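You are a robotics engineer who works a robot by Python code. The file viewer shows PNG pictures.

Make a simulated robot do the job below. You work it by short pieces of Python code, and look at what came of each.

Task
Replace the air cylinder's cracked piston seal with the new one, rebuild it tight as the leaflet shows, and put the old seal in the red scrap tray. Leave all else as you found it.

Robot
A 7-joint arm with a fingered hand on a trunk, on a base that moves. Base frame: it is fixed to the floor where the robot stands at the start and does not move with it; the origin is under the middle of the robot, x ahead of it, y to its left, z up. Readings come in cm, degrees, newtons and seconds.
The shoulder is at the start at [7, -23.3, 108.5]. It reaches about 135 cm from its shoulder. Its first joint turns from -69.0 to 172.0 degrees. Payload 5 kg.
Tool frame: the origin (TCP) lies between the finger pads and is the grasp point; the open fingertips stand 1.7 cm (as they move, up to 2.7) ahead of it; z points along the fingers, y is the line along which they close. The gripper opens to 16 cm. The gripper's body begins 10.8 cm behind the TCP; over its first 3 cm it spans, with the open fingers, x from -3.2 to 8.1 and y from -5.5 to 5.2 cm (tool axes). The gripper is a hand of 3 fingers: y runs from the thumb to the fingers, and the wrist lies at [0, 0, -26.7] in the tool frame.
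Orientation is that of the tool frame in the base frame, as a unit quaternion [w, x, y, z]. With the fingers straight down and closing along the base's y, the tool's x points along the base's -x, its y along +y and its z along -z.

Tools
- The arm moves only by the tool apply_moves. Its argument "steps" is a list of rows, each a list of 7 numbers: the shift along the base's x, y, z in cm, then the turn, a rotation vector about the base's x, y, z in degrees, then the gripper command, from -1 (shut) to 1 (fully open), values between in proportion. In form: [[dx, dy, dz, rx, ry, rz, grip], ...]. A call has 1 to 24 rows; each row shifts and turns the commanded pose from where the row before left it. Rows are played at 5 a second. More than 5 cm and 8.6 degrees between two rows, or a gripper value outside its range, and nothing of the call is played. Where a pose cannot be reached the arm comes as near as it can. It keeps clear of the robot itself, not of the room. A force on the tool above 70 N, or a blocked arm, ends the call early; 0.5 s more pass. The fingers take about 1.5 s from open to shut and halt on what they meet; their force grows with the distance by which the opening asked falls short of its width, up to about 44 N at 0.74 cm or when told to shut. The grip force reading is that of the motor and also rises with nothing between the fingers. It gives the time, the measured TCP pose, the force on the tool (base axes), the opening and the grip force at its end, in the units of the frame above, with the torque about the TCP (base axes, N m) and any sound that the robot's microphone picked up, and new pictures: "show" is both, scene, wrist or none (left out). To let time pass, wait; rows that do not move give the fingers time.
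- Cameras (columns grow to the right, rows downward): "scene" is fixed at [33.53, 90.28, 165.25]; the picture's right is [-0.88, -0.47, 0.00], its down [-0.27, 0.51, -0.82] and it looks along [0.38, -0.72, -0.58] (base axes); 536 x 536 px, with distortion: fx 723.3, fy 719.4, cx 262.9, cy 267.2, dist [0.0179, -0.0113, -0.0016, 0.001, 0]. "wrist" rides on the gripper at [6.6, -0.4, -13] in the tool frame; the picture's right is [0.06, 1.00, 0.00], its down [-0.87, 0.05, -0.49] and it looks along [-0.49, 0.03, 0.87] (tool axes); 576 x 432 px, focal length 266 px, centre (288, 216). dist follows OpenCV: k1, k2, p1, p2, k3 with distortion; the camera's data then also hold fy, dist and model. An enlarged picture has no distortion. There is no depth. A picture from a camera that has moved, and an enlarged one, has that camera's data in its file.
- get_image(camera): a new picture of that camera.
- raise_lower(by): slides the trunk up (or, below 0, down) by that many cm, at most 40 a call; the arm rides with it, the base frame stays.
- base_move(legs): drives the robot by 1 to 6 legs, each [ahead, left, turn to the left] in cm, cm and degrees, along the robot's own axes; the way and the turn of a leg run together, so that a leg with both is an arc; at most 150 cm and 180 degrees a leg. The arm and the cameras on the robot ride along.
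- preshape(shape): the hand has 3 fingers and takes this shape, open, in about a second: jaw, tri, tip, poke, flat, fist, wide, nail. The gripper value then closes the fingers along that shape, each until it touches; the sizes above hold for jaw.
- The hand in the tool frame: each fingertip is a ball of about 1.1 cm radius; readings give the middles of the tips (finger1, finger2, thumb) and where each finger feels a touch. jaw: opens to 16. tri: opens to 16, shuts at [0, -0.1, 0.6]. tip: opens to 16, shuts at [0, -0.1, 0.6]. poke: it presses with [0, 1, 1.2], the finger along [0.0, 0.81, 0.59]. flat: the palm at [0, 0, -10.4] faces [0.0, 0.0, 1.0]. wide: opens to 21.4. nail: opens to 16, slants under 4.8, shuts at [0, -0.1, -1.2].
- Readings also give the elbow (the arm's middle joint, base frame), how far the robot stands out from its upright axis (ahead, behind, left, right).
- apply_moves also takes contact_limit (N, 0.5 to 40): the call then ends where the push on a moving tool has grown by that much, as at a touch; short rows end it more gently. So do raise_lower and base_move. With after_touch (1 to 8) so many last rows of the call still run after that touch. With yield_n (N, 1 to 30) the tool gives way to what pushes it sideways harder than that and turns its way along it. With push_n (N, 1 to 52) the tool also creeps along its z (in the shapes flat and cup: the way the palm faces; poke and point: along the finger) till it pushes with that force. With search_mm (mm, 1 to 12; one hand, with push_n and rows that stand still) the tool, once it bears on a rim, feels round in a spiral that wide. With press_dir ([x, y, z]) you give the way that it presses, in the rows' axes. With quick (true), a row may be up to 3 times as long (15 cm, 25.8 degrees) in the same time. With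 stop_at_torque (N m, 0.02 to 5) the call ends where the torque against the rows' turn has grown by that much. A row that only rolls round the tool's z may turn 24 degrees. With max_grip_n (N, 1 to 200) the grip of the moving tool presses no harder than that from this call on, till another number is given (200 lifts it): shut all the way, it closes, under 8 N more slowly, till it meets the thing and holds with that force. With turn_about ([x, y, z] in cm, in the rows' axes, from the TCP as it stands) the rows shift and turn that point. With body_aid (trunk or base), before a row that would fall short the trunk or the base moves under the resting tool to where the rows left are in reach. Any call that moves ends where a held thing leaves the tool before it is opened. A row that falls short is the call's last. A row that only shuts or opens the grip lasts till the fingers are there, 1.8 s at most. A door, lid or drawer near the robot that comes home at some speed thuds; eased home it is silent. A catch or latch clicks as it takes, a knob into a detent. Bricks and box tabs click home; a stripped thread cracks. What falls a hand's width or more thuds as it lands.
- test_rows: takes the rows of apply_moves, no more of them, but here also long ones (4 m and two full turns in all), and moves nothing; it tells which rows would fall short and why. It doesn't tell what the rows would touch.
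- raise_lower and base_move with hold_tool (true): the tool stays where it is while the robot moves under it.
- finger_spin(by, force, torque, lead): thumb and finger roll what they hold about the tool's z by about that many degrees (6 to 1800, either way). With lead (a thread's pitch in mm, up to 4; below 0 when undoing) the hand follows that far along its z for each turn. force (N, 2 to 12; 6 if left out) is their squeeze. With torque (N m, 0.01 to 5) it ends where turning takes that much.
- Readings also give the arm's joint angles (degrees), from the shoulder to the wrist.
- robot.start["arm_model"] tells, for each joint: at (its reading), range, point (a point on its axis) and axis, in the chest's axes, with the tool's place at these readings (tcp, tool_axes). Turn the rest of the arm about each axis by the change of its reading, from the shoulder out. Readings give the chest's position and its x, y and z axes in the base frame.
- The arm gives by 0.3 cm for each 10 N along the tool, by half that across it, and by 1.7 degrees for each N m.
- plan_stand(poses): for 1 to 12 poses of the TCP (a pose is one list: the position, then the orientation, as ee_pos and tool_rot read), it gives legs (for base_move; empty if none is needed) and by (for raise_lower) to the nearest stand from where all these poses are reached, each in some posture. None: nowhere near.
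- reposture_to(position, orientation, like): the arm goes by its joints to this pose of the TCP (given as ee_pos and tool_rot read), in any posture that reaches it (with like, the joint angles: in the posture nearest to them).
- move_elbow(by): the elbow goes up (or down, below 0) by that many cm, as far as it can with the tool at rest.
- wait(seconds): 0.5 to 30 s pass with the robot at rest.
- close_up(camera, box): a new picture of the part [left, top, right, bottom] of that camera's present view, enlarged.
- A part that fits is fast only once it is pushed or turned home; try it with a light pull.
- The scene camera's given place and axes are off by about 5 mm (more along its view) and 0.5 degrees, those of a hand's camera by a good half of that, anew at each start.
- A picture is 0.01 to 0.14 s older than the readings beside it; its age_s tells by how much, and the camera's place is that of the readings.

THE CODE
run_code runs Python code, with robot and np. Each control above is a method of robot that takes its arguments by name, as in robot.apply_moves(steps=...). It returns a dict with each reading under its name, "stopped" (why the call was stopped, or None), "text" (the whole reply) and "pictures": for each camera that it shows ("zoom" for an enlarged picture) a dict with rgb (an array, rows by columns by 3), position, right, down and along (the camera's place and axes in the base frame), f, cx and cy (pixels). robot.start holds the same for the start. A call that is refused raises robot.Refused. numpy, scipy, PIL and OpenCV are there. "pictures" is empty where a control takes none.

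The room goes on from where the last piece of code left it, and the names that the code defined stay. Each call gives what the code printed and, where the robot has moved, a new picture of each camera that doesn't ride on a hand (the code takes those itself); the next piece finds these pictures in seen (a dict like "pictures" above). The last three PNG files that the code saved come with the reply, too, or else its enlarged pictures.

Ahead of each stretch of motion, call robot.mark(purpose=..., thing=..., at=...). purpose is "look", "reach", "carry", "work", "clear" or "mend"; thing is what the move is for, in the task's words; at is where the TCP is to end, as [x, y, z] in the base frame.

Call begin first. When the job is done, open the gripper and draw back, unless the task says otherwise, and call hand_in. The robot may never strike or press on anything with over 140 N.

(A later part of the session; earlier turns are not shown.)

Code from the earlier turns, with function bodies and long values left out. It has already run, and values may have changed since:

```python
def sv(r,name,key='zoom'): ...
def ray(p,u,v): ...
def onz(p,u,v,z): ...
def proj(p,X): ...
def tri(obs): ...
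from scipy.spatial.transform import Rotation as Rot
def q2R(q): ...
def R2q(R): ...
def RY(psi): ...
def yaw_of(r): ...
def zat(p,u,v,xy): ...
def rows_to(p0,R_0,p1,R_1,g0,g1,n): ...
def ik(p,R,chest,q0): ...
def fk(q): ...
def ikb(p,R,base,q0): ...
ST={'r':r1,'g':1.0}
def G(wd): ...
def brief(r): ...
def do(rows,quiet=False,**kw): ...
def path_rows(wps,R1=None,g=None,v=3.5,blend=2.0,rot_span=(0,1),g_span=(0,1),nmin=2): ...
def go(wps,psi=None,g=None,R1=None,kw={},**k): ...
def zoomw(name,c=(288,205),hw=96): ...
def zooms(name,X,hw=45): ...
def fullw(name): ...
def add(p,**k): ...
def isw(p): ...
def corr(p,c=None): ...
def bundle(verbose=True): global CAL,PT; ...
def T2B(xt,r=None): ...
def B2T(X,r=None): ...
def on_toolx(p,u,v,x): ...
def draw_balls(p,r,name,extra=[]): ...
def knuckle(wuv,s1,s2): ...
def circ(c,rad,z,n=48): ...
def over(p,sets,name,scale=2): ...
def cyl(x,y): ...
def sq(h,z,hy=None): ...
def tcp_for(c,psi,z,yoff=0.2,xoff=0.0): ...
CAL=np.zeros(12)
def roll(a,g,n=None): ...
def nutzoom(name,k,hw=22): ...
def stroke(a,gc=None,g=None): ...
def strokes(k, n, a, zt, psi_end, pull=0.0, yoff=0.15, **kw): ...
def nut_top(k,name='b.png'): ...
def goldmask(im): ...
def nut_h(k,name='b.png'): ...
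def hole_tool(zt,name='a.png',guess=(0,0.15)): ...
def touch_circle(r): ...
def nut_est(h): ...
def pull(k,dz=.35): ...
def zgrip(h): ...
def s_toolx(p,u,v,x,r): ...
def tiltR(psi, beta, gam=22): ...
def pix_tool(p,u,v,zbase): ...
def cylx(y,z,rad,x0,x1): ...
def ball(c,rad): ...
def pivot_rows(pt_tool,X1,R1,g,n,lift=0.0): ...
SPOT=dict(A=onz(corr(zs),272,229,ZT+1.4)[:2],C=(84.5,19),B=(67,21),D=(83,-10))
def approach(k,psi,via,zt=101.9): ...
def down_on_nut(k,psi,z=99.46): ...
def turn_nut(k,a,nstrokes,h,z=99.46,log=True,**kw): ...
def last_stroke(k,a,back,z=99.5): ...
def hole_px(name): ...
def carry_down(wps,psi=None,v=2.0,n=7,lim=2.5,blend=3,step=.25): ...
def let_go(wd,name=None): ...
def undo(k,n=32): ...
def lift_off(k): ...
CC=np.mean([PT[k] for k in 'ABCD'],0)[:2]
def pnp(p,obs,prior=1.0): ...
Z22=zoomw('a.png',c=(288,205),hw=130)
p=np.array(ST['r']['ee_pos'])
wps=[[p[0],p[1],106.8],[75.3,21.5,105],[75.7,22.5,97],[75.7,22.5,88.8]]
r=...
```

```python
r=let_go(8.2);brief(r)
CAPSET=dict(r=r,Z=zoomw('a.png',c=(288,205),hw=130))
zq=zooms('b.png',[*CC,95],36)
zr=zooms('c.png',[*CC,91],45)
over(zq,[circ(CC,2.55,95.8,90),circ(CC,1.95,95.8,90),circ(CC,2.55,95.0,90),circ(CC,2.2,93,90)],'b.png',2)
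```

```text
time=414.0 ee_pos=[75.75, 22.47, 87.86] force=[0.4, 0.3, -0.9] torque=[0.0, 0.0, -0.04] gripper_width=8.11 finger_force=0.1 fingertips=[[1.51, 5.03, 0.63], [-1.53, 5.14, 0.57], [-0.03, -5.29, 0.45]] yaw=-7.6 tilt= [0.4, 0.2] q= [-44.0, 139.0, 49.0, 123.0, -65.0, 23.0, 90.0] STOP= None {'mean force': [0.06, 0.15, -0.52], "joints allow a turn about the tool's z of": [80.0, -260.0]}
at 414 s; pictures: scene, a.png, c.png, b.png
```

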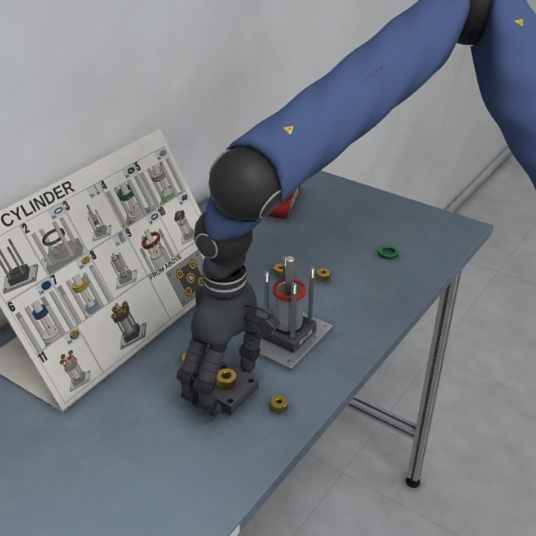

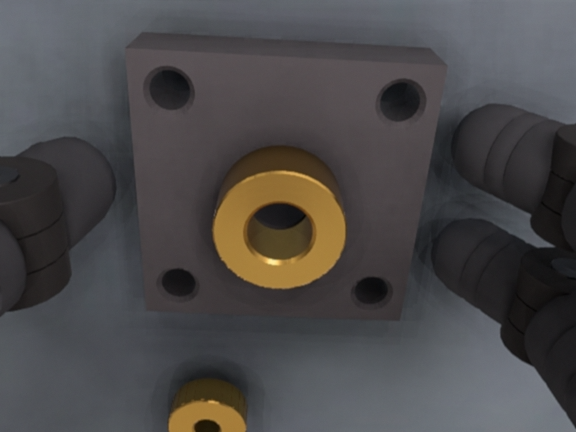

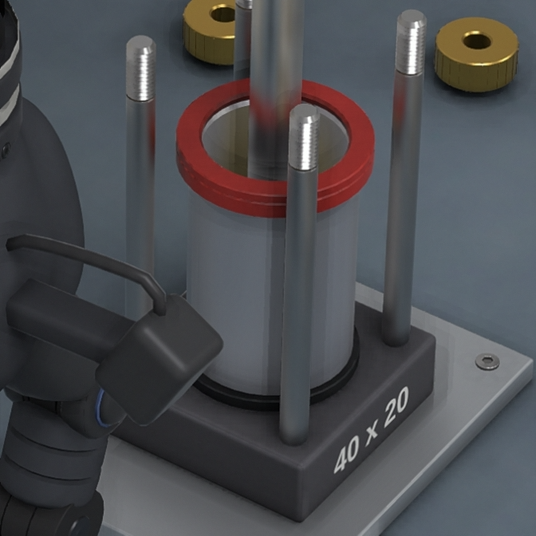

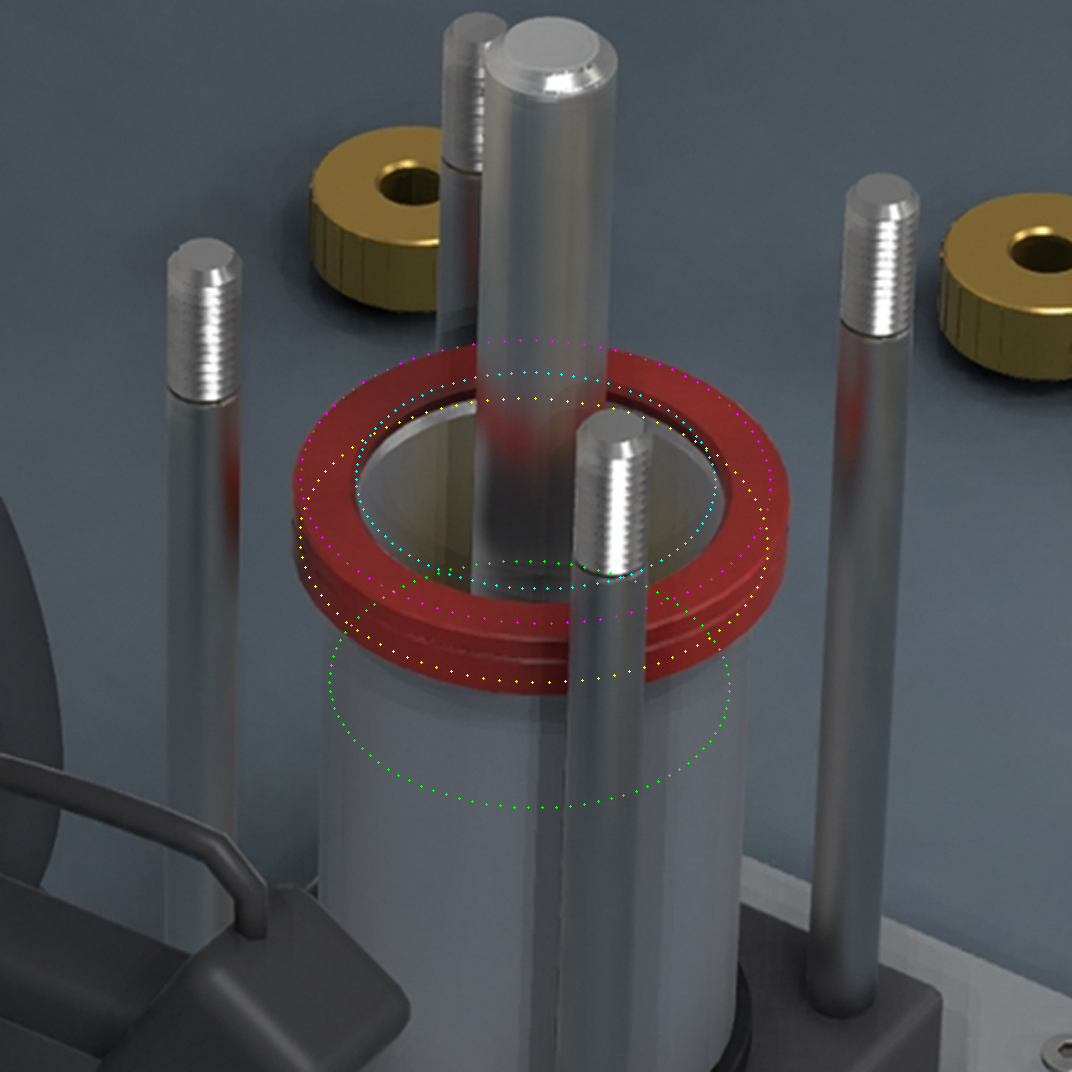

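```python
def hand_caps(yf1,yf2,yt,shape='nail'):
    """capsules (a,b,r,name) in the tool frame"""
    C=[]
    for x,y,n in((1.5,yf1,'f1'),(-1.5,yf2,'f2')):
        if shape=='nail': T=[x,y,-1.15];D=[x,y+2.6,-2.22];Pp=[x,6.3+.78*(y-1.72),-5.85]
        else: T=[x,y,.6];D=[x,y+1.96,-1.4];Pp=[x,5.36+.55*(y-1.72),-5.2]
        M=[x,3.7,-10.9]
        C+=[(T,D,.97,n+'d'),(D,Pp,1.1,n+'m'),(Pp,M,1.25,n+'p')]
        C+=[(np.add(D,[-.4,0,0]),np.add(D,[.4,0,0]),.98,n+'K')]
        N=np.add(T,[0,-.55,1.0] if shape=='nail' else [0,-.1,1.15]);C+=[(np.add(N,[-.45,0,0]),np.add(N,[.45,0,0]),.06,n+'n')]
    if shape=='nail': T=[0,-yt,-1.3];D=[0,-yt-2.75,-2.05];Pp=[0,-6.8-.7*(yt-2.15),-5.8]
    else: T=[0,-yt,.5];D=[0,-yt-.87,-2.16];Pp=[0,-5.43-.6*(yt-1.88),-5.4]
    C+=[(T,D,1.12,'td'),(D,Pp,1.2,'tm'),(Pp,[0,-4,-11],1.45,'tp'),(np.add(D,[-.45,0,0]),np.add(D,[.45,0,0]),1.15,'tK')]
    N=np.add(T,[0,.6,1.1] if shape=='nail' else [0,-.26,1.25]);C+=[(np.add(N,[-.5,0,0]),np.add(N,[.5,0,0]),.06,'tn')]
    C+=[([0,-2.8,-13.8],[0,2.8,-13.8],3.2,'body'),([-2.6,-1,-12.3],[-2.6,-1,-15],.9,'box'),([6.8,-.4,-13.5],[6.8,-.4,-14.5],1.8,'cam'),([0,0,-17],[0,0,-27],4.2,'wrist')]
    return [(np.array(a,float),np.array(b,float),r_,n) for a,b,r_,n in C]
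RODS=np.array([PT[k][:2] for k in 'ABCD'])
def clear_cage(caps,R,P,skip=(),ztop=99.25,piston=True):
    out={}
    tt=np.linspace(0,1,9)[:,None]
    for a,b,rad,n in caps:
        X=P+R.apply(a+(b-a)*tt)
        for i,c in enumerate(RODS):
            d=np.hypot(np.maximum(np.linalg.norm(X[:,:2]-c,axis=1)-.4,0),np.maximum(X[:,2]-ztop,0)).min()-rad;out[n+'-'+'ABCD'[i]]=d
        if piston: out[n+'-rod']=np.hypot(np.maximum(np.linalg.norm(X[:,:2]-CC,axis=1)-.7,0),np.maximum(X[:,2]-101.6,0)).min()-rad
    return out
def leanR(az,beta,gam):
    # hand top leans toward azimuth az by beta; gam = roll toward the thumb gap
    return tiltR(az+gam,beta,gam)
def worst(o,n=2): return [(k,round(float(v),2)) for k,v in sorted(o.items(),key=lambda a:a[1])[:n]]
for shape in ['nail','tip']:
  for beta in [50,60,70,78]:
    best=None
    for az in np.arange(-125,-70,2.5):
        R=leanR(az,beta,0);off=1.5*np.cos(np.radians(beta));yf=np.sqrt(3.2**2-off**2);yt=3.3
        c=np.array([0,(yt-yf)/2-.1,-1.2 if shape=='nail' else .55])
        P=np.array([*CC,92.3])-R.apply(c)
        o=clear_cage(hand_caps(yf+c[1],yf+c[1],yt-c[1],shape),R,P);m=min(o.values())
        if best is None or m>best[0]: best=(m,az,worst(o,3))
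    print(shape,beta,best)
```

```text
nail 50 (np.float64(0.20716331114915548), np.float64(-100.0), [('f1n-C', 0.21), ('f2d-D', 0.24), ('f1d-C', 0.44)])
nail 60 (np.float64(0.3836738228320374), np.float64(-100.0), [('f1n-C', 0.38), ('f2d-D', 0.46), ('f1d-C', 0.66)])
nail 70 (np.float64(0.6180125340678688), np.float64(-100.0), [('f1n-C', 0.62), ('f2d-D', 0.69), ('f1d-C', 0.9)])
nail 78 (np.float64(0.8406857414129703), np.float64(-100.0), [('f1n-C', 0.84), ('f2d-D', 0.88), ('tn-B', 0.96)])
tip 50 (np.float64(0.08240136146128418), np.float64(-100.0), [('f2d-D', 0.08), ('tK-A', 0.16), ('tm-A', 0.2)])
tip 60 (np.float64(0.11802831270262337), np.float64(-100.0), [('tm-A', 0.12), ('tK-A', 0.13), ('td-A', 0.18)])
tip 70 (np.float64(0.21949499265735395), np.float64(-102.5), [('tm-A', 0.22), ('f2d-D', 0.25), ('tK-A', 0.25)])
tip 78 (np.float64(0.23555652629904267), np.float64(-105.0), [('f2d-D', 0.24), ('tm-A', 0.34), ('tK-A', 0.38)])
at 414 s; pictures: none, as the robot has not moved
```

```python
RT=leanR(-100,70,0);CT=np.array([0,-.03,-1.2])
def P_for(R,c,X): return np.array(X,float)-R.apply(c)
PTUBE=P_for(RT,CT,[*CC,92.3]);print(PTUBE)
robot.mark(purpose='clear',thing='cylinder cap',at=[75.7,22.5,94])
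r=go([[75.75,22.5,94]],v=2.5)
robot.mark(purpose='reach',thing='tube with its red ring',at=[float(x) for x in PTUBE])
r=robot.preshape(shape='nail');ST['r']=r;ST['g']=1.0
wps=[[75.5,20,107.5],[PTUBE[0],PTUBE[1]+1,108],PTUBE+[0,0,10.5]]
rows=path_rows(wps,RT,G(7.0),v=3.5,blend=[5,3],rot_span=(.15,.9),g_span=(0,.6))
print(len(rows));tr=robot.test_rows(steps=[[float(x) for x in a] for a in rows]+[[0,0,-10.5,0,0,0,0]]);print(tr['text'])
if 'every row is in reach' in tr['text']:
    r=do(rows)
    Z24=zoomw('a.png',c=(288,205),hw=140);zq=zooms('b.png',[*CC,99],60)
```

```text
[73.55513558  7.25266921 91.88957583]
time=415.3 ee_pos=[75.68, 22.59, 93.75] force=[-0.7, -0.8, -0.1] torque=[0.03, 0.0, -0.02] gripper_width=8.15 finger_force=0.1 fingertips=[[1.51, 5.03, 0.63], [-1.53, 5.14, 0.57], [0.0, -5.29, 0.51]] yaw=-7.5 tilt= [0.5, 0.4] q= [-40.0, 140.0, 50.0, 121.0, -68.0, 28.0, 89.0] STOP= None {"joints allow a turn about the tool's z of": [80.0, -260.0]}
23
every row is in reach
fingertips at the last pose, as now bent (base frame): [[82.6, 6.7, 93.2], [82.3, 5.8, 90.4], [64.5, 9.2, 91.8]]
time=421.3 ee_pos=[73.59, 7.15, 102.63] force=[0.1, 0.9, -0.6] torque=[0.02, 0.01, 0.0] gripper_width=7.01 finger_force=0.1 fingertips=[[1.47, 4.56, 0.51], [-1.47, 4.56, 0.51], [-0.07, -4.67, 0.28]] yaw=-100.0 tilt= [9.3, 53.2] q= [-42.0, 83.0, 58.0, 119.0, -42.0, 46.0, 162.0] STOP= None {"joints allow a turn about the tool's z of": [10.0, -330.0]}
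at 421 s; pictures: scene, a.png, b.png
```

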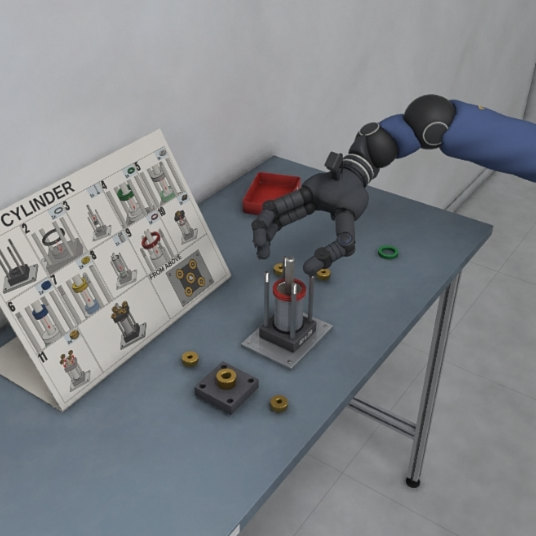

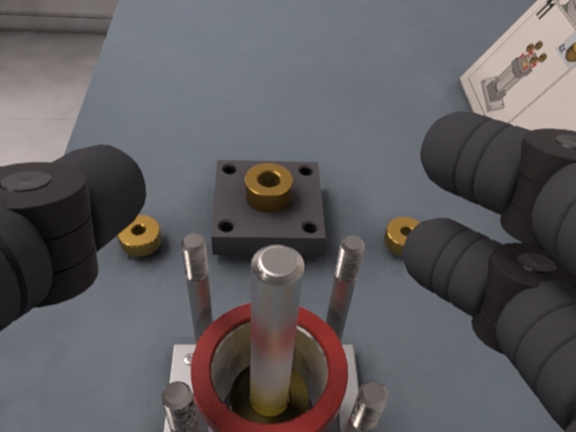

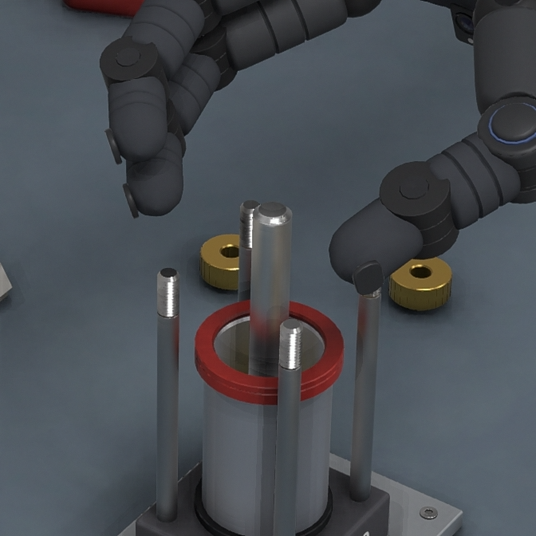

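```python
ob=dict(A=(176,393),B=(194,241),C=(352,243),D=(373,392),rod=(277,260))
Pt,Rt,x,e=pnp(Z24,[(PT[k],*v) for k,v in ob.items()]);print(Pt,x,e)
add(Z24,**ob);bundle(False);print({k:PT[k].round(2).tolist() for k in ['A','B','C','D','rod']},CAL.round(2))
CC=np.mean([PT[k] for k in 'ABCD'],0)[:2];RODS=np.array([PT[k][:2] for k in 'ABCD'])
Pt,Rt,x,e=pnp(Z24,[(PT[k],*v) for k,v in ob.items()]);print(Pt,x,e)
PTUBE=P_for(RT,CT,[*CC,92.3]);d=PTUBE-Pt;print(d)
g=ST['g'];rows=[[*(d*f),0,0,0,g] for f in(.1,.17,.23,.23,.17,.1)]+[[0,0,0,0,0,0,G(5.2)]]
r=do(rows,contact_limit=6)
Z25=zoomw('a.png',c=(288,205),hw=140);zq=zooms('b.png',[*CC,93],55)
```

```text
[ 73.60066887   7.33255544 102.70871535] [0.01 0.18 0.08 0.11 0.07 0.05] 1.1
{'A': [70.4, 3.91, 99.04], 'B': [71.11, 9.1, 99.01], 'C': [76.27, 8.41, 98.98], 'D': [75.57, 3.21, 98.96], 'rod': [73.33, 6.11, 101.37]} [-0.42  0.05  0.22 -0.71 -0.14  0.36 -0.02  0.22  0.24  0.06  0.24  0.08]
[ 73.59012175   7.17260814 102.61765578] [ 0.    0.02 -0.01  0.05  0.07  0.02] 1.0
[ -0.02747705   0.08940738 -10.72807996]
time=427.1 ee_pos=[73.47, 7.06, 91.82] force=[0.4, 0.1, -0.6] torque=[0.01, -0.03, 0.04] gripper_width=5.32 finger_force=0.0 fingertips=[[1.56, 3.58, -0.75], [-1.6, 3.58, -0.76], [0.01, -3.84, -0.82]] yaw=-99.9 tilt= [9.2, 53.1] q= [-45.0, 81.0, 48.0, 119.0, -38.0, 43.0, 154.0] STOP= None {"joints allow a turn about the tool's z of": [20.0, -320.0]}
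at 427 s; pictures: scene, a.png, b.png
```

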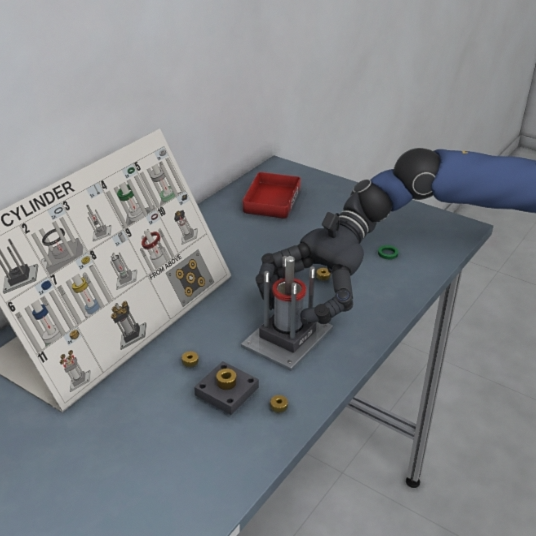

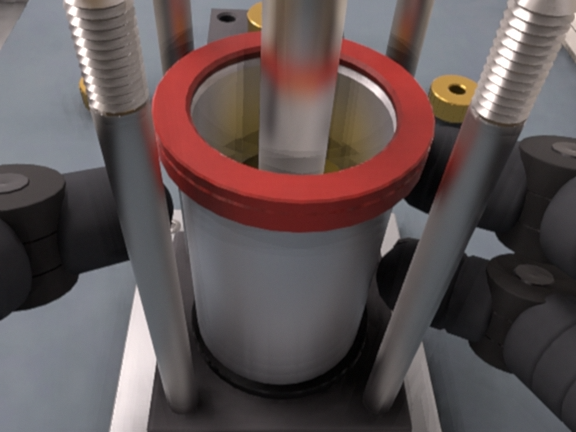

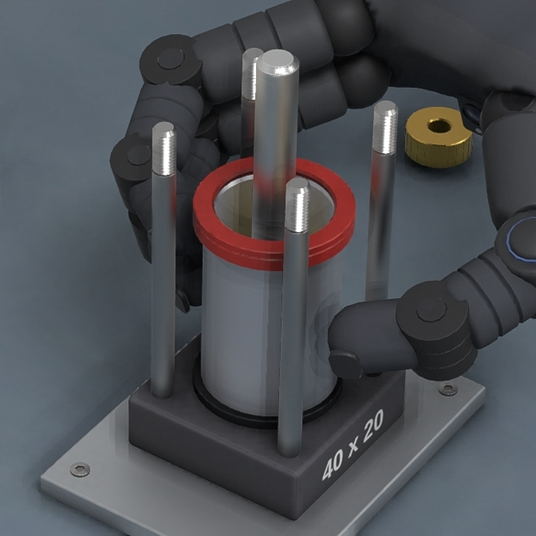

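```python
r=do([[0,0,0,0,0,0,-1],[0,0,0,0,0,0,-1]],max_grip_n=6)
TUBEGRIP=dict(r=r,Z=zoomw('a.png',c=(288,205),hw=140))
robot.mark(purpose='carry',thing='tube with its red ring',at=[64,-9,89])
r=do([[0,0,.3,0,0,0,-1],[0,0,.5,0,0,0,-1],[0,0,.6,0,0,0,-1],[0,0,.6,0,0,0,-1]],contact_limit=6)
Z25=zoomw('c.png',c=(288,205),hw=140);zq=zooms('b.png',[*CC,93],55)
```

```text
time=428.4 ee_pos=[73.52, 7.06, 91.81] force=[1.8, 0.3, 1.0] torque=[-0.02, -0.02, 0.01] gripper_width=4.15 finger_force=5.6 fingertips=[[1.57, 3.25, -1.08], [-1.42, 3.16, -1.12], [0.0, -3.28, -1.27]] yaw=-99.9 tilt= [9.2, 53.1] q= [-45.0, 81.0, 48.0, 119.0, -38.0, 43.0, 154.0] STOP= None {'mean force': [0.76, 0.1, -0.19], 'touch': [[1.47, 2.33, -1.23], [-1.44, 2.38, -0.99], [0.05, -2.32, -1.27]], "joints allow a turn about the tool's z of": [20.0, -320.0]}
time=429.8 ee_pos=[73.46, 7.08, 93.7] force=[0.8, -0.2, -1.2] torque=[0.02, -0.01, 0.0] gripper_width=3.95 finger_force=6.5 fingertips=[[1.53, 3.07, -1.07], [-1.55, 3.05, -1.16], [0.01, -3.18, -1.28]] yaw=-99.9 tilt= [9.2, 53.1] q= [-44.0, 81.0, 49.0, 120.0, -39.0, 44.0, 155.0] STOP= None {'touch': [[1.45, 2.32, -1.22], [-1.55, 2.32, -1.04], [0.03, -2.26, -1.25]], "joints allow a turn about the tool's z of": [20.0, -320.0]}
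at 430 s; pictures: scene, a.png, c.png, b.png
```

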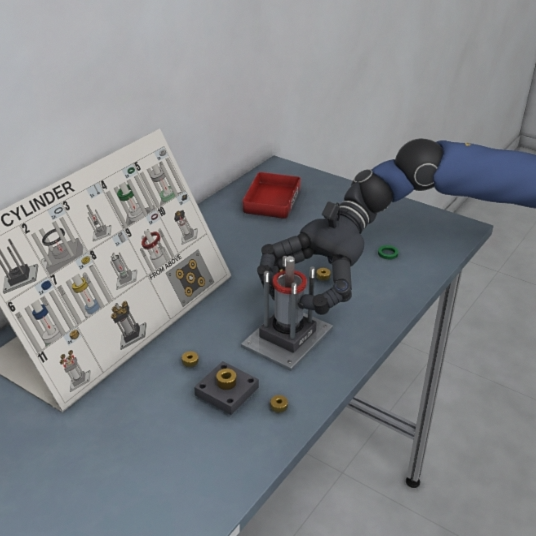

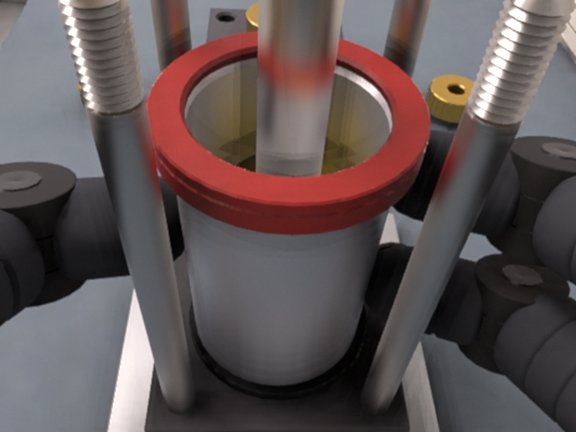

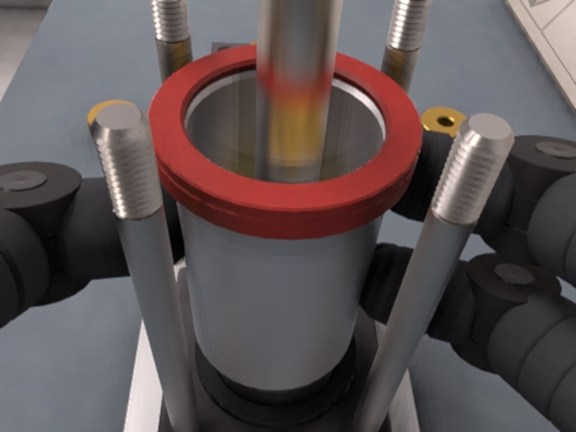

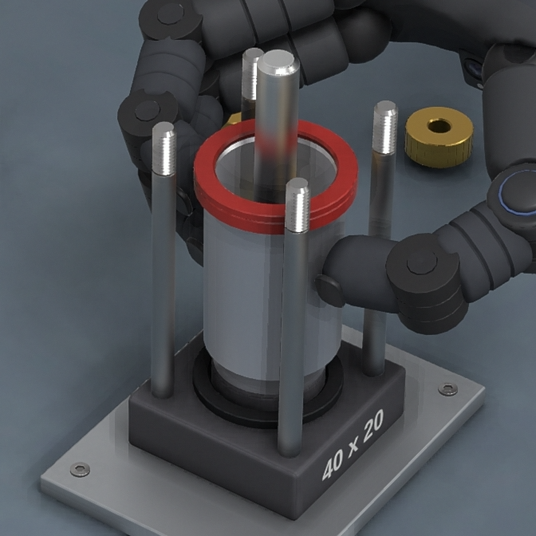

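```python
r=do([[0,0,1,0,0,0,-1]]*5,contact_limit=6)
p=np.array(r['ee_pos']);SPOT['tube']=(64.5,-9)
t=P_for(RT,CT,[*SPOT['tube'],0])
wps=[[p[0],p[1],107.2],[t[0]+1,t[1]+2,106],[t[0],t[1],99],[t[0],t[1],89.7]]
rows=path_rows(wps,None,None,v=2.2,blend=[1.2,4,3]);print(len(rows))
tr=robot.test_rows(steps=[[float(x) for x in a] for a in rows[:23]]+[[float(x) for x in np.sum([a for a in rows[23:]]+[[0]*7],0)[:6]]+[-1]]);print(tr['text'])
if not r['stopped'] and 'every row is in reach' in tr['text']:
    r=go(wps,v=2.2,blend=[1.2,4,3])
    if not r['stopped']: r=do([[0,0,-.3,0,0,0,-1]]*7,contact_limit=2.5)
Z25=zoomw('c.png',c=(288,205),hw=140);zq=zooms('b.png',[*CC,92],45)
```

```text
time=432.2 ee_pos=[73.43, 7.35, 98.78] force=[-0.8, 0.7, -1.0] torque=[0.03, -0.01, 0.02] gripper_width=3.9 finger_force=5.6 fingertips=[[1.53, 3.07, -1.07], [-1.51, 2.88, -1.11], [0.01, -3.18, -1.28]] yaw=-99.9 tilt= [9.2, 53.1] q= [-40.0, 82.0, 52.0, 120.0, -42.0, 45.0, 159.0] STOP= None {'touch': [[1.58, 2.18, -1.13], [-1.39, 2.21, -0.86], [0.02, -2.4, -1.28]], "joints allow a turn about the tool's z of": [10.0, -330.0]}
24
every row is in reach
fingertips at the last pose, as now bent (base frame): [[67.7, -9.0, 91.5], [67.3, -10.0, 88.7], [61.4, -8.6, 90.1]]
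time=437.4 ee_pos=[64.66, -7.89, 89.68] force=[-0.1, -0.5, -1.2] torque=[0.02, 0.02, -0.01] gripper_width=3.9 finger_force=6.0 fingertips=[[1.53, 3.07, -1.07], [-1.51, 2.99, -1.24], [0.03, -3.28, -1.32]] yaw=-100.0 tilt= [9.3, 53.2] q= [-46.0, 68.0, 61.0, 112.0, -69.0, 53.0, 130.0] STOP= None {'touch': [[1.5, 2.32, -1.23], [-1.44, 2.18, -1.02], [-0.05, -2.27, -1.04]], "joints allow a turn about the tool's z of": [40.0, -300.0]}
time=438.9 ee_pos=[64.69, -8.02, 88.87] force=[0.2, 0.3, -0.6] torque=[0.0, 0.01, 0.02] gripper_width=3.88 finger_force=5.8 fingertips=[[1.51, 3.03, -1.17], [-1.51, 2.99, -1.24], [0.03, -3.28, -1.32]] yaw=-100.1 tilt= [9.4, 53.1] q= [-46.0, 68.0, 60.0, 112.0, -69.0, 53.0, 130.0] STOP= stopped in row 5: the force on the tool changed by as much as was asked; the commanded pose now lies on the row's line, as far along as the tool got {'touch': [[1.5, 2.23, -1.27], [-1.42, 2.27, -0.97], [-0.12, -2.29, -1.09]], "joints allow a turn about the tool's z of": [40.0, -300.0], 'stopped in row 5': "the force on the tool changed by as much as was asked; the commanded pose now lies on the row's line, as far along as the tool got"}
at 439 s; pictures: scene, c.png, b.png
```

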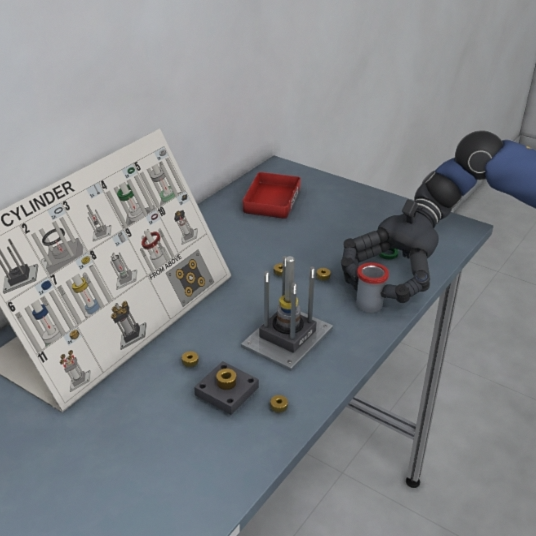

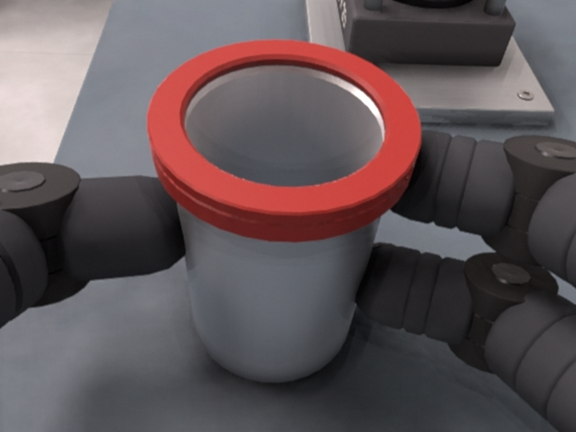

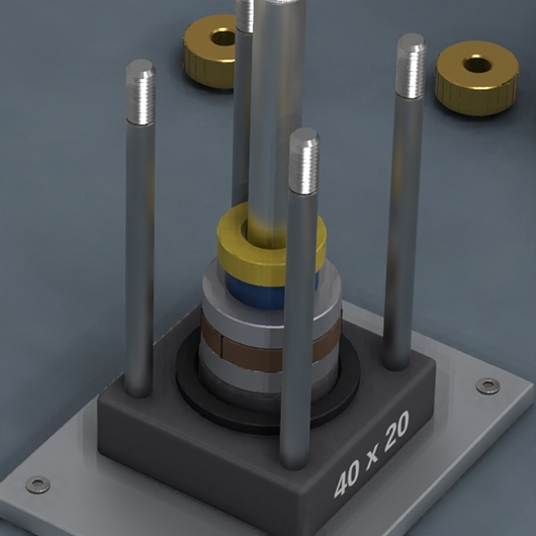

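```python
r=let_go(7.0);brief(r)
TUBESET=dict(r=r,Z=zoomw('c.png',c=(288,205),hw=140))
zq=zooms('b.png',[*CC,90.8],22);ZSTACK=zq
cq=corr(zq)
dirc=(cq['position'][:2]-CC);dirc/=np.linalg.norm(dirc)
over(zq,[circ(CC,1.5,93.3,90),circ(CC,1.9,91.4,90),circ(CC,1.9,89.0,90),circ(CC,2.5,88.1,90)],'a.png',2)
```

```text
time=440.4 ee_pos=[64.69, -8.02, 88.89] force=[-0.2, -0.4, 0.0] torque=[0.0, 0.02, -0.01] gripper_width=7.03 finger_force=0.1 fingertips=[[1.48, 4.6, 0.48], [-1.44, 4.6, 0.44], [-0.03, -4.72, 0.3]] yaw=-100.0 tilt= [9.3, 53.1] q= [-46.0, 68.0, 60.0, 112.0, -69.0, 53.0, 130.0] STOP= None {'mean force': [-0.07, -0.13, -0.57], "joints allow a turn about the tool's z of": [40.0, -300.0]}
at 440 s; pictures: scene, c.png, b.png, a.png
```

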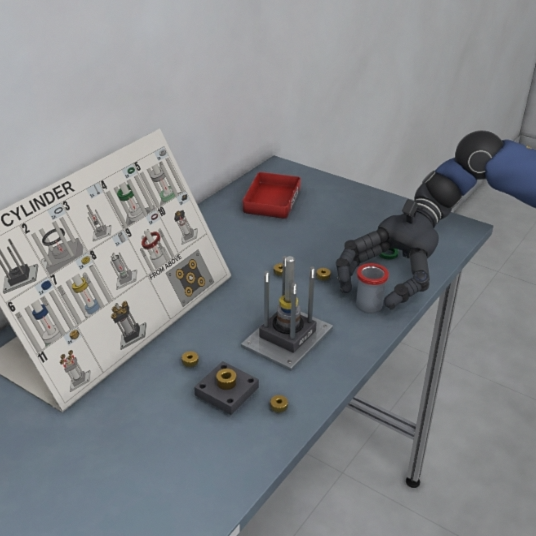

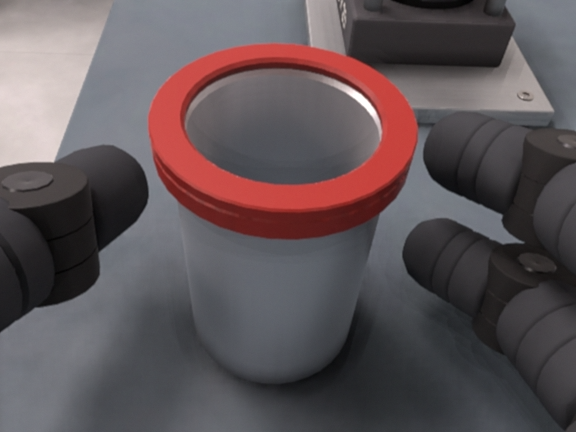

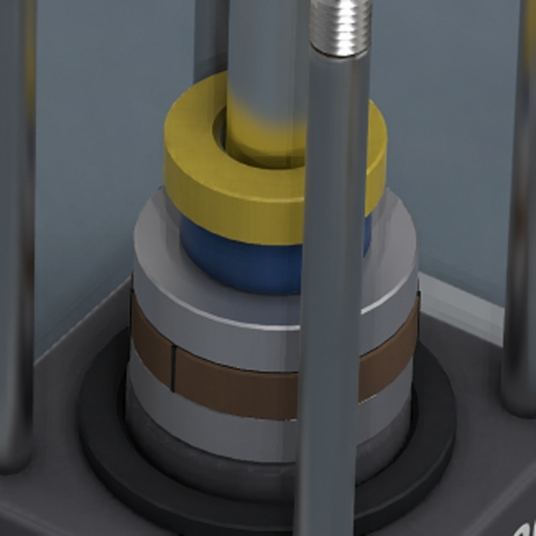

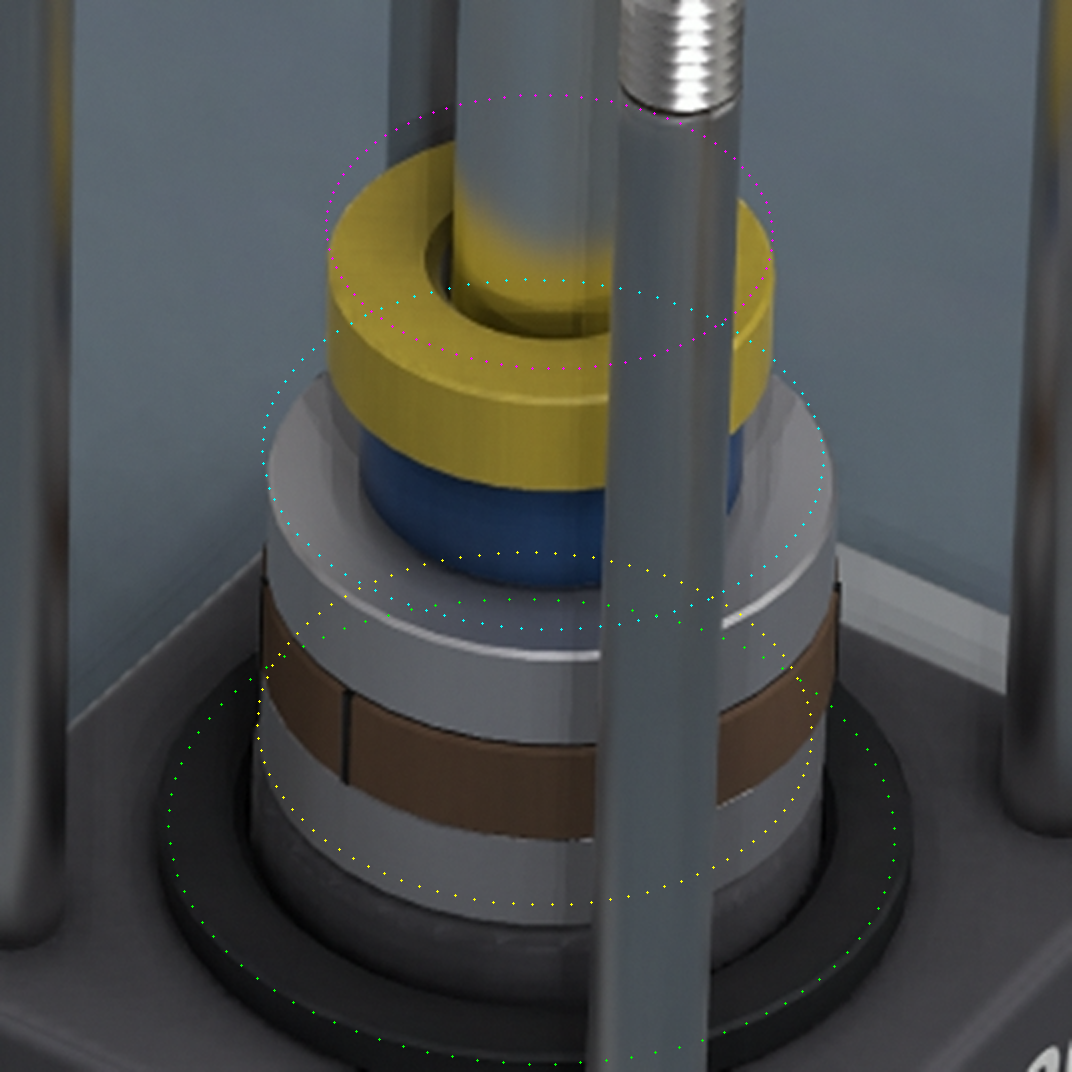

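```python
def pinch2(Rr,shape='nail'):
    L=2*Rr+0.88+1.0;ab=np.sqrt(L*L-1.5**2);a=ab/2+.06;b=ab/2-.06
    zt,zf=(-1.3,-1.15) if shape=='nail' else (.5,.6)
    T=np.array([0,-a,zt]);F=np.array([-1.5,b,zf]);u=(F-T)/np.linalg.norm(F-T)
    return a,b,T+u*(Rr+1.0),u
def ringR(az,beta,u):
    # orientation with the pinch line u level, hand leaning by beta about it, top toward azimuth az
    zt=np.array([0,0,1.])-u*u[2];zt/=np.linalg.norm(zt);Bt=np.stack([u,zt,np.cross(u,zt)],1)
    a=np.radians(az);back=np.array([np.cos(a),np.sin(a),0]);ub=np.array([-np.sin(a),np.cos(a),0])
    zb=-np.sin(np.radians(beta))*back+np.array([0,0,-np.cos(np.radians(beta))]);Bb=np.stack([ub,zb,np.cross(ub,zb)],1)
    return Rot.from_matrix(Bb@Bt.T)
RING=dict(yellow=(1.5,92.2,93.0),blue=(1.3,91.2,92.2),grey=(1.925,90.4,91.2),seal=(1.95,89.6,90.4))
def lowest(caps,R,c): return min(min(R.apply(a-c)[2],R.apply(b-c)[2])-rad for a,b,rad,n in caps)
for shape in ['nail','tip']:
 for name,(Rr,z0,z1) in RING.items():
  a,b,c,u=pinch2(Rr,shape)
  if name=='grey': continue
  for beta in ([40,45,50,55,60] if shape=='nail' else [60,70]):
    best=None
    for az in np.arange(-135,-60,1.5):
        R=ringR(az,beta,u);P=P_for(R,c,[*CC,z1-.3])
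        o=clear_cage(hand_caps(b-.3,b,a,shape),R,P);o2=clear_cage(hand_caps(b+.45,b+.45,a+.45,shape),R,P)
        o={k:min(o[k],o2[k]) for k in o};m=min(v for k,v in o.items() if not k.endswith('rod'))
        if best is None or m>best[0]: best=(round(m,2),az,worst({k:v for k,v in o.items() if not k.endswith('rod')},2),worst({k:v for k,v in o.items() if k.endswith('rod') and k[:2]=='f1'},1),round(lowest(hand_caps(b,b,a,shape),R,c),2))
    print(shape,name,beta,best)
```

```text
nail yellow 40 (np.float64(-0.16), np.float64(-120.0), [('f1d-C', -0.16), ('f1p-D', -0.13)], [('f1d-rod', 0.77)], np.float64(-1.45))
nail yellow 45 (np.float64(-0.18), np.float64(-115.5), [('f1d-C', -0.18), ('f1p-D', -0.17)], [('f1d-rod', 0.63)], np.float64(-1.57))
nail yellow 50 (np.float64(-0.13), np.float64(-112.5), [('f1p-D', -0.13), ('f1d-C', -0.1)], [('f1d-rod', 0.48)], np.float64(-1.69))
nail yellow 55 (np.float64(0.03), np.float64(-115.5), [('f1p-D', 0.03), ('f2d-D', 0.12)], [('f1d-rod', 0.33)], np.float64(-1.81))
nail yellow 60 (np.float64(0.27), np.float64(-111.0), [('f1d-C', 0.27), ('f1m-D', 0.33)], [('f1d-rod', 0.17)], np.float64(-1.92))
nail blue 40 (np.float64(-0.53), np.float64(-111.0), [('f1p-D', -0.53), ('f1d-C', -0.5)], [('f1d-rod', 0.63)], np.float64(-1.5))
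nail blue 45 (np.float64(-0.56), np.float64(-103.5), [('f1p-D', -0.56), ('f1d-C', -0.56)], [('f1d-rod', 0.48)], np.float64(-1.63))
nail blue 50 (np.float64(-0.41), np.float64(-124.5), [('f1p-D', -0.41), ('f2d-D', -0.39)], [('f1d-rod', 0.33)], np.float64(-1.75))
nail blue 55 (np.float64(-0.16), np.float64(-102.0), [('f1p-D', -0.16), ('f1d-C', -0.15)], [('f1d-rod', 0.16)], np.float64(-1.87))
nail blue 60 (np.float64(0.11), np.float64(-103.5), [('f1p-D', 0.11), ('f1d-C', 0.13)], [('f1d-rod', -0.01)], np.float64(-1.98))
nail seal 40 (np.float64(-0.45), np.float64(-127.5), [('f2d-D', -0.45), ('td-B', -0.44)], [('f1d-rod', 1.13)], np.float64(-1.36))
nail seal 45 (np.float64(-0.16), np.float64(-121.5), [('f1p-D', -0.16), ('f2d-D', -0.11)], [('f1d-rod', 1.01)], np.float64(-1.48))
nail seal 50 (np.float64(0.05), np.float64(-118.5), [('f2d-D', 0.05), ('td-B', 0.06)], [('f1d-rod', 0.87)], np.float64(-1.59))
nail seal 55 (np.float64(0.13), np.float64(-115.5), [('f1n-C', 0.13), ('tn-B', 0.16)], [('f1d-rod', 0.74)], np.float64(-1.7))
nail seal 60 (np.float64(0.2), np.float64(-112.5), [('f1n-C', 0.2), ('tn-B', 0.25)], [('f1d-rod', 0.6)], np.float64(-1.8))
tip yellow 60 (np.float64(-0.52), np.float64(-105.0), [('tK-A', -0.52), ('f1m-D', -0.49)], [('f1d-rod', 0.16)], np.float64(-1.17))
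tip yellow 70 (np.float64(-0.71), np.float64(-102.0), [('tK-A', -0.71), ('f1m-D', -0.67)], [('f1d-rod', -0.15)], np.float64(-1.12))
tip blue 60 (np.float64(-0.73), np.float64(-105.0), [('tK-A', -0.73), ('f1m-D', -0.73)], [('f1d-rod', -0.02)], np.float64(-1.17))
tip blue 70 (np.float64(-0.8), np.float64(-61.5), [('td-A', -0.8), ('f1d-C', -0.29)], [('f1d-rod', -0.36)], np.float64(-1.12))
tip seal 60 (np.float64(-0.06), np.float64(-105.0), [('f1n-C', -0.06), ('tK-A', -0.05)], [('f1d-rod', 0.6)], np.float64(-1.16))
tip seal 70 (np.float64(-0.23), np.float64(-102.0), [('tK-A', -0.23), ('f1m-D', -0.16)], [('f1d-rod', 0.35)], np.float64(-1.12))
at 440 s; pictures: none, as the robot has not moved
```

```python
def evalgrip(Rr,z,az,beta,dl=0,op=.35,lead=.3):
    a,b,c,u=pinch2(Rr)
    R=ringR(az,beta,u)
    if dl: R=Rot.from_rotvec(np.array([np.cos(np.radians(az)),np.sin(np.radians(az)),0])*dl,degrees=True)*R
    P=P_for(R,c,[*CC,z])
    o=clear_cage(hand_caps(b-lead,b,a),R,P);o2=clear_cage(hand_caps(b+op,b+op,a+op),R,P)
    o={k:min(o[k],o2[k]) for k in o if not(k.endswith('rod') and k[:2]!='f1')}
    return o,R,c,(a,b,u)
for name,(Rr,z0,z1) in RING.items():
  for beta in [56,60,64,68,72,78]:
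    for dl in [0]:
      best=None
      for az in np.arange(-122,-92,1.):
        o,R,c,(a,b,u)=evalgrip(Rr,z1-.3,az,beta,dl);m=min(v for k,v in o.items() if not k.endswith('rod'))
        if best is None or m>best[0]: best=(round(float(m),2),float(az),worst({k:v for k,v in o.items() if not k.endswith('rod')},3),round(float(o['f1d-rod']),2),round(float(lowest(hand_caps(b,b,a),R,c)),2))
      print(name,beta,dl,best)
```

```text
yellow 56 0 (0.09, -115.0, [('f1p-D', 0.09), ('f2d-D', 0.14), ('f1d-C', 0.24)], 0.3, -1.83)
yellow 60 0 (0.29, -111.0, [('f1d-C', 0.29), ('f1m-D', 0.33), ('f1p-D', 0.33)], 0.17, -1.92)
yellow 64 0 (0.36, -107.0, [('f1d-C', 0.36), ('f1m-D', 0.38), ('f1p-D', 0.55)], 0.04, -2.0)
yellow 68 0 (0.45, -103.0, [('f1d-C', 0.45), ('f1m-D', 0.46), ('f2d-D', 0.76)], -0.08, -2.08)
yellow 72 0 (0.54, -99.0, [('f1d-C', 0.54), ('f1m-D', 0.54), ('tn-B', 0.91)], -0.2, -2.15)
yellow 78 0 (0.65, -94.0, [('f1m-D', 0.65), ('f1d-C', 0.68), ('td-A', 0.74)], -0.35, -2.26)
blue 56 0 (-0.1, -102.0, [('f1p-D', -0.1), ('f1d-C', -0.07), ('f1K-C', 0.31)], 0.13, -1.89)
blue 60 0 (0.12, -102.0, [('f1d-C', 0.12), ('f1p-D', 0.13), ('f1K-C', 0.56)], -0.01, -1.98)
blue 64 0 (0.34, -103.0, [('f1d-C', 0.34), ('f1p-D', 0.35), ('f1m-D', 0.38)], -0.15, -2.07)
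blue 68 0 (0.43, -99.0, [('f1d-C', 0.43), ('f1m-D', 0.45), ('f1p-D', 0.6)], -0.28, -2.15)
blue 72 0 (0.51, -95.0, [('f1d-C', 0.51), ('f1m-D', 0.55), ('td-A', 0.7)], -0.41, -2.22)
blue 78 0 (0.45, -93.0, [('f1m-D', 0.45), ('td-A', 0.61), ('f1d-C', 0.75)], -0.59, -2.33)
grey 56 0 (0.15, -116.0, [('f2d-D', 0.15), ('f1n-C', 0.17), ('td-B', 0.19)], 0.69, -1.72)
grey 60 0 (0.25, -114.0, [('f2d-D', 0.25), ('tn-B', 0.26), ('f1n-C', 0.26)], 0.58, -1.81)
grey 64 0 (0.34, -111.0, [('tn-B', 0.34), ('f1n-C', 0.36), ('f2d-D', 0.41)], 0.47, -1.89)
grey 68 0 (0.47, -107.0, [('f1n-C', 0.47), ('tn-B', 0.5), ('f1d-C', 0.52)], 0.37, -1.96)
grey 72 0 (0.6, -105.0, [('tn-B', 0.6), ('f1n-C', 0.62), ('f1d-C', 0.63)], 0.28, -2.04)
grey 78 0 (0.73, -101.0, [('f1m-D', 0.73), ('f1d-C', 0.77), ('tn-B', 0.82)], 0.17, -2.14)
seal 56 0 (0.16, -116.0, [('f2d-D', 0.16), ('f1n-C', 0.18), ('td-B', 0.18)], 0.71, -1.72)
seal 60 0 (0.24, -114.0, [('tn-B', 0.24), ('f2d-D', 0.26), ('f1n-C', 0.26)], 0.6, -1.8)
seal 64 0 (0.33, -111.0, [('tn-B', 0.33), ('f1n-C', 0.35), ('f2d-D', 0.42)], 0.5, -1.88)
seal 68 0 (0.46, -108.0, [('tn-B', 0.46), ('f1n-C', 0.47), ('f1d-C', 0.57)], 0.4, -1.96)
seal 72 0 (0.6, -105.0, [('tn-B', 0.6), ('f1n-C', 0.6), ('f1d-C', 0.63)], 0.31, -2.03)
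seal 78 0 (0.76, -101.0, [('f1m-D', 0.76), ('f1d-C', 0.77), ('tn-B', 0.82)], 0.2, -2.13)
at 440 s; pictures: none, as the robot has not moved
```

```python
def gripdef(Rr,az,beta):
    a,b,c,u=pinch2(Rr);return dict(R=ringR(az,beta,u),c=c,w=a+b-2.2,Rr=Rr,az=az,beta=beta)
GY=gripdef(1.5,-110,61);GG=gripdef(1.925,-107,68)
print(GY['c'],GY['w'],GG['c'],GG['w'])
def chk(rows):
    rows=[[float(x) for x in a] for a in rows]
    if len(rows)>24:
        k=int(np.ceil(len(rows)/24));rr=[]
        for i in range(0,len(rows),k):
            ch=np.array(rows[i:i+k]);Rm=Rot.identity()
            for a in ch: Rm=Rot.from_rotvec(a[3:6],degrees=True)*Rm
            rr.append([*map(float,ch[:,:3].sum(0)),*map(float,Rm.as_rotvec(degrees=True)),float(ch[-1,6])])
        rows=rr
    t=robot.test_rows(steps=rows)['text'];ok='every row is in reach' in t
    if not ok: print(t)
    return ok
p=np.array(ST['r']['ee_pos']);t=P_for(GY['R'],GY['c'],[*CC,102.3])
robot.mark(purpose='reach',thing='yellow ring',at=[float(x) for x in t-[0,0,9.7]])
wps=[[p[0],p[1]-.5,100],[t[0]-1,t[1]-3,106],t+[0,0,2.5],t];k=dict(v=3.5,blend=[4,4,2],rot_span=(.3,.85),g_span=(.35,.8))
if chk(path_rows(wps,GY['R'],G(GY['w']+.75),**k)+[[0,0,-10,0,0,0,0]]):
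    r=go(wps,R1=GY['R'],g=G(GY['w']+.75),**k)
    Z26=zoomw('a.png',c=(288,250),hw=140);zq=zooms('b.png',[*CC,100],50)
    over(Z26,[np.array([PT[k] for k in ['A','B','C','D','rod']])],'a.png',1)
```

```text
[-0.76807987 -0.00402777 -1.22319201] 2.4437484858678555 [-0.76544458 -0.00305913 -1.22345554] 3.330180828869884
time=443.3 ee_pos=[73.67, 7.47, 102.28] force=[-0.7, -0.4, -0.7] torque=[0.06, 0.02, 0.02] gripper_width=3.32 finger_force=0.1 fingertips=[[1.54, 2.58, -1.08], [-1.52, 2.64, -1.18], [0.01, -2.84, -1.32]] yaw=-102.6 tilt= [18.7, 46.5] q= [-37.0, 82.0, 60.0, 126.0, -52.0, 32.0, 152.0] STOP= None {"joints allow a turn about the tool's z of": [20.0, -320.0]}
at 443 s; pictures: scene, b.png, a.png
```

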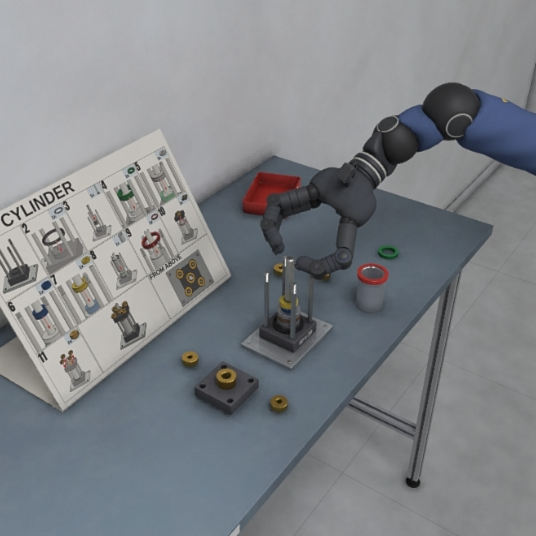

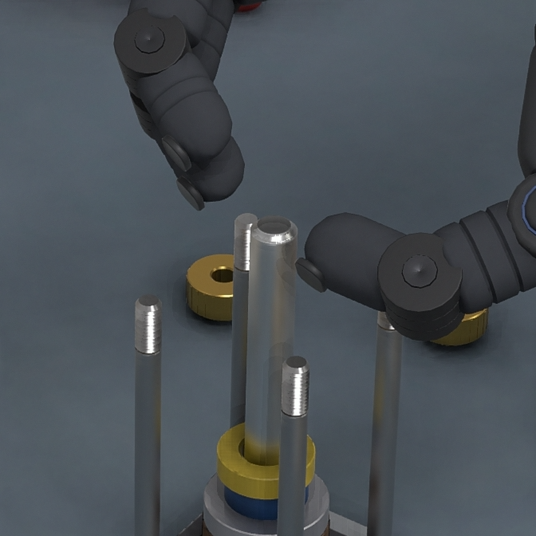

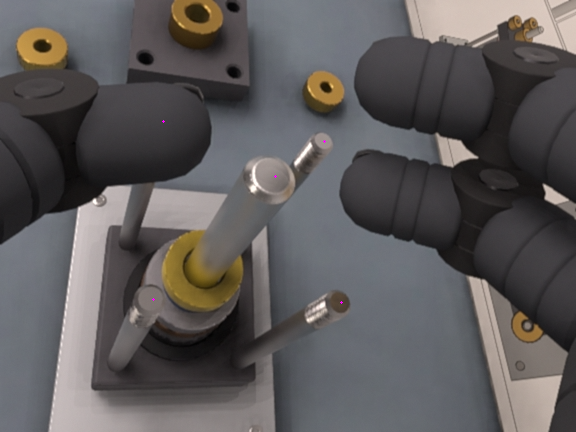

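```python
ob=dict(A=(150,299),C=(322,143.5),D=(338.5,303))
Pt,Rt,x,e=pnp(Z26,[(PT[k],*v) for k,v in ob.items()]);print(Pt,x,e)
def truecam(p,Pt,Rt):
    q=corr(p);r=p['r'];Rm=(Rt*q2R(r['tool_rot']).inv()).as_matrix();qq=dict(q);qq['position']=Pt+Rm@(q['position']-np.array(r['ee_pos']))
    for k in('right','down','along'): qq[k]=Rm@q[k]
    return qq
cam=truecam(Z26,Pt,Rt);print('rod top',onz(cam,271,177,101.37),'yellow',onz(cam,203,268,93.0),CC,'scene',tri([(cam,271,177),(corr(zq),274,226)]))
t=P_for(GY['R'],GY['c'],[*CC,92.65]);d=t-Pt;print(d,(GY['R']*Rt.inv()).as_rotvec(degrees=True))
g=ST['g']
r=do([[d[0],d[1],-.8,0,0,0,g]]+[[0,0,(d[2]+.8)/8,0,0,0,g]]*8,contact_limit=4)
Z27=zoomw('a.png',c=(288,215),hw=110);zq=zooms('b.png',[*CC,92.5],40)
print(T2B(GY['c']))
```

```text
[ 73.714323     7.47548998 102.3423301 ] [ 0.04  0.01  0.06  0.04 -0.03  0.11] 1.4
rod top [ 73.27465012   6.119403   101.37      ] yellow [73.29376841  6.21809161 93.        ] [73.33728938  6.15672507] scene (array([ 73.29215747,   6.14663924, 101.30411835]), [0.009, 0.009])
[-0.07060416  0.09201995 -9.6481865 ] [-0.1693127   0.00872078 -0.17946366]
time=447.6 ee_pos=[73.46, 7.77, 92.63] force=[-0.2, 0.4, -0.5] torque=[0.02, 0.04, -0.01] gripper_width=3.32 finger_force=0.1 fingertips=[[1.54, 2.58, -1.08], [-1.52, 2.64, -1.18], [0.01, -2.84, -1.32]] yaw=-102.3 tilt= [18.5, 46.4] q= [-43.0, 80.0, 55.0, 127.0, -47.0, 27.0, 144.0] STOP= None {"joints allow a turn about the tool's z of": [30.0, -310.0]}
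[73.16046758  6.35755743 92.59194854]
at 448 s; pictures: scene, a.png, b.png
```

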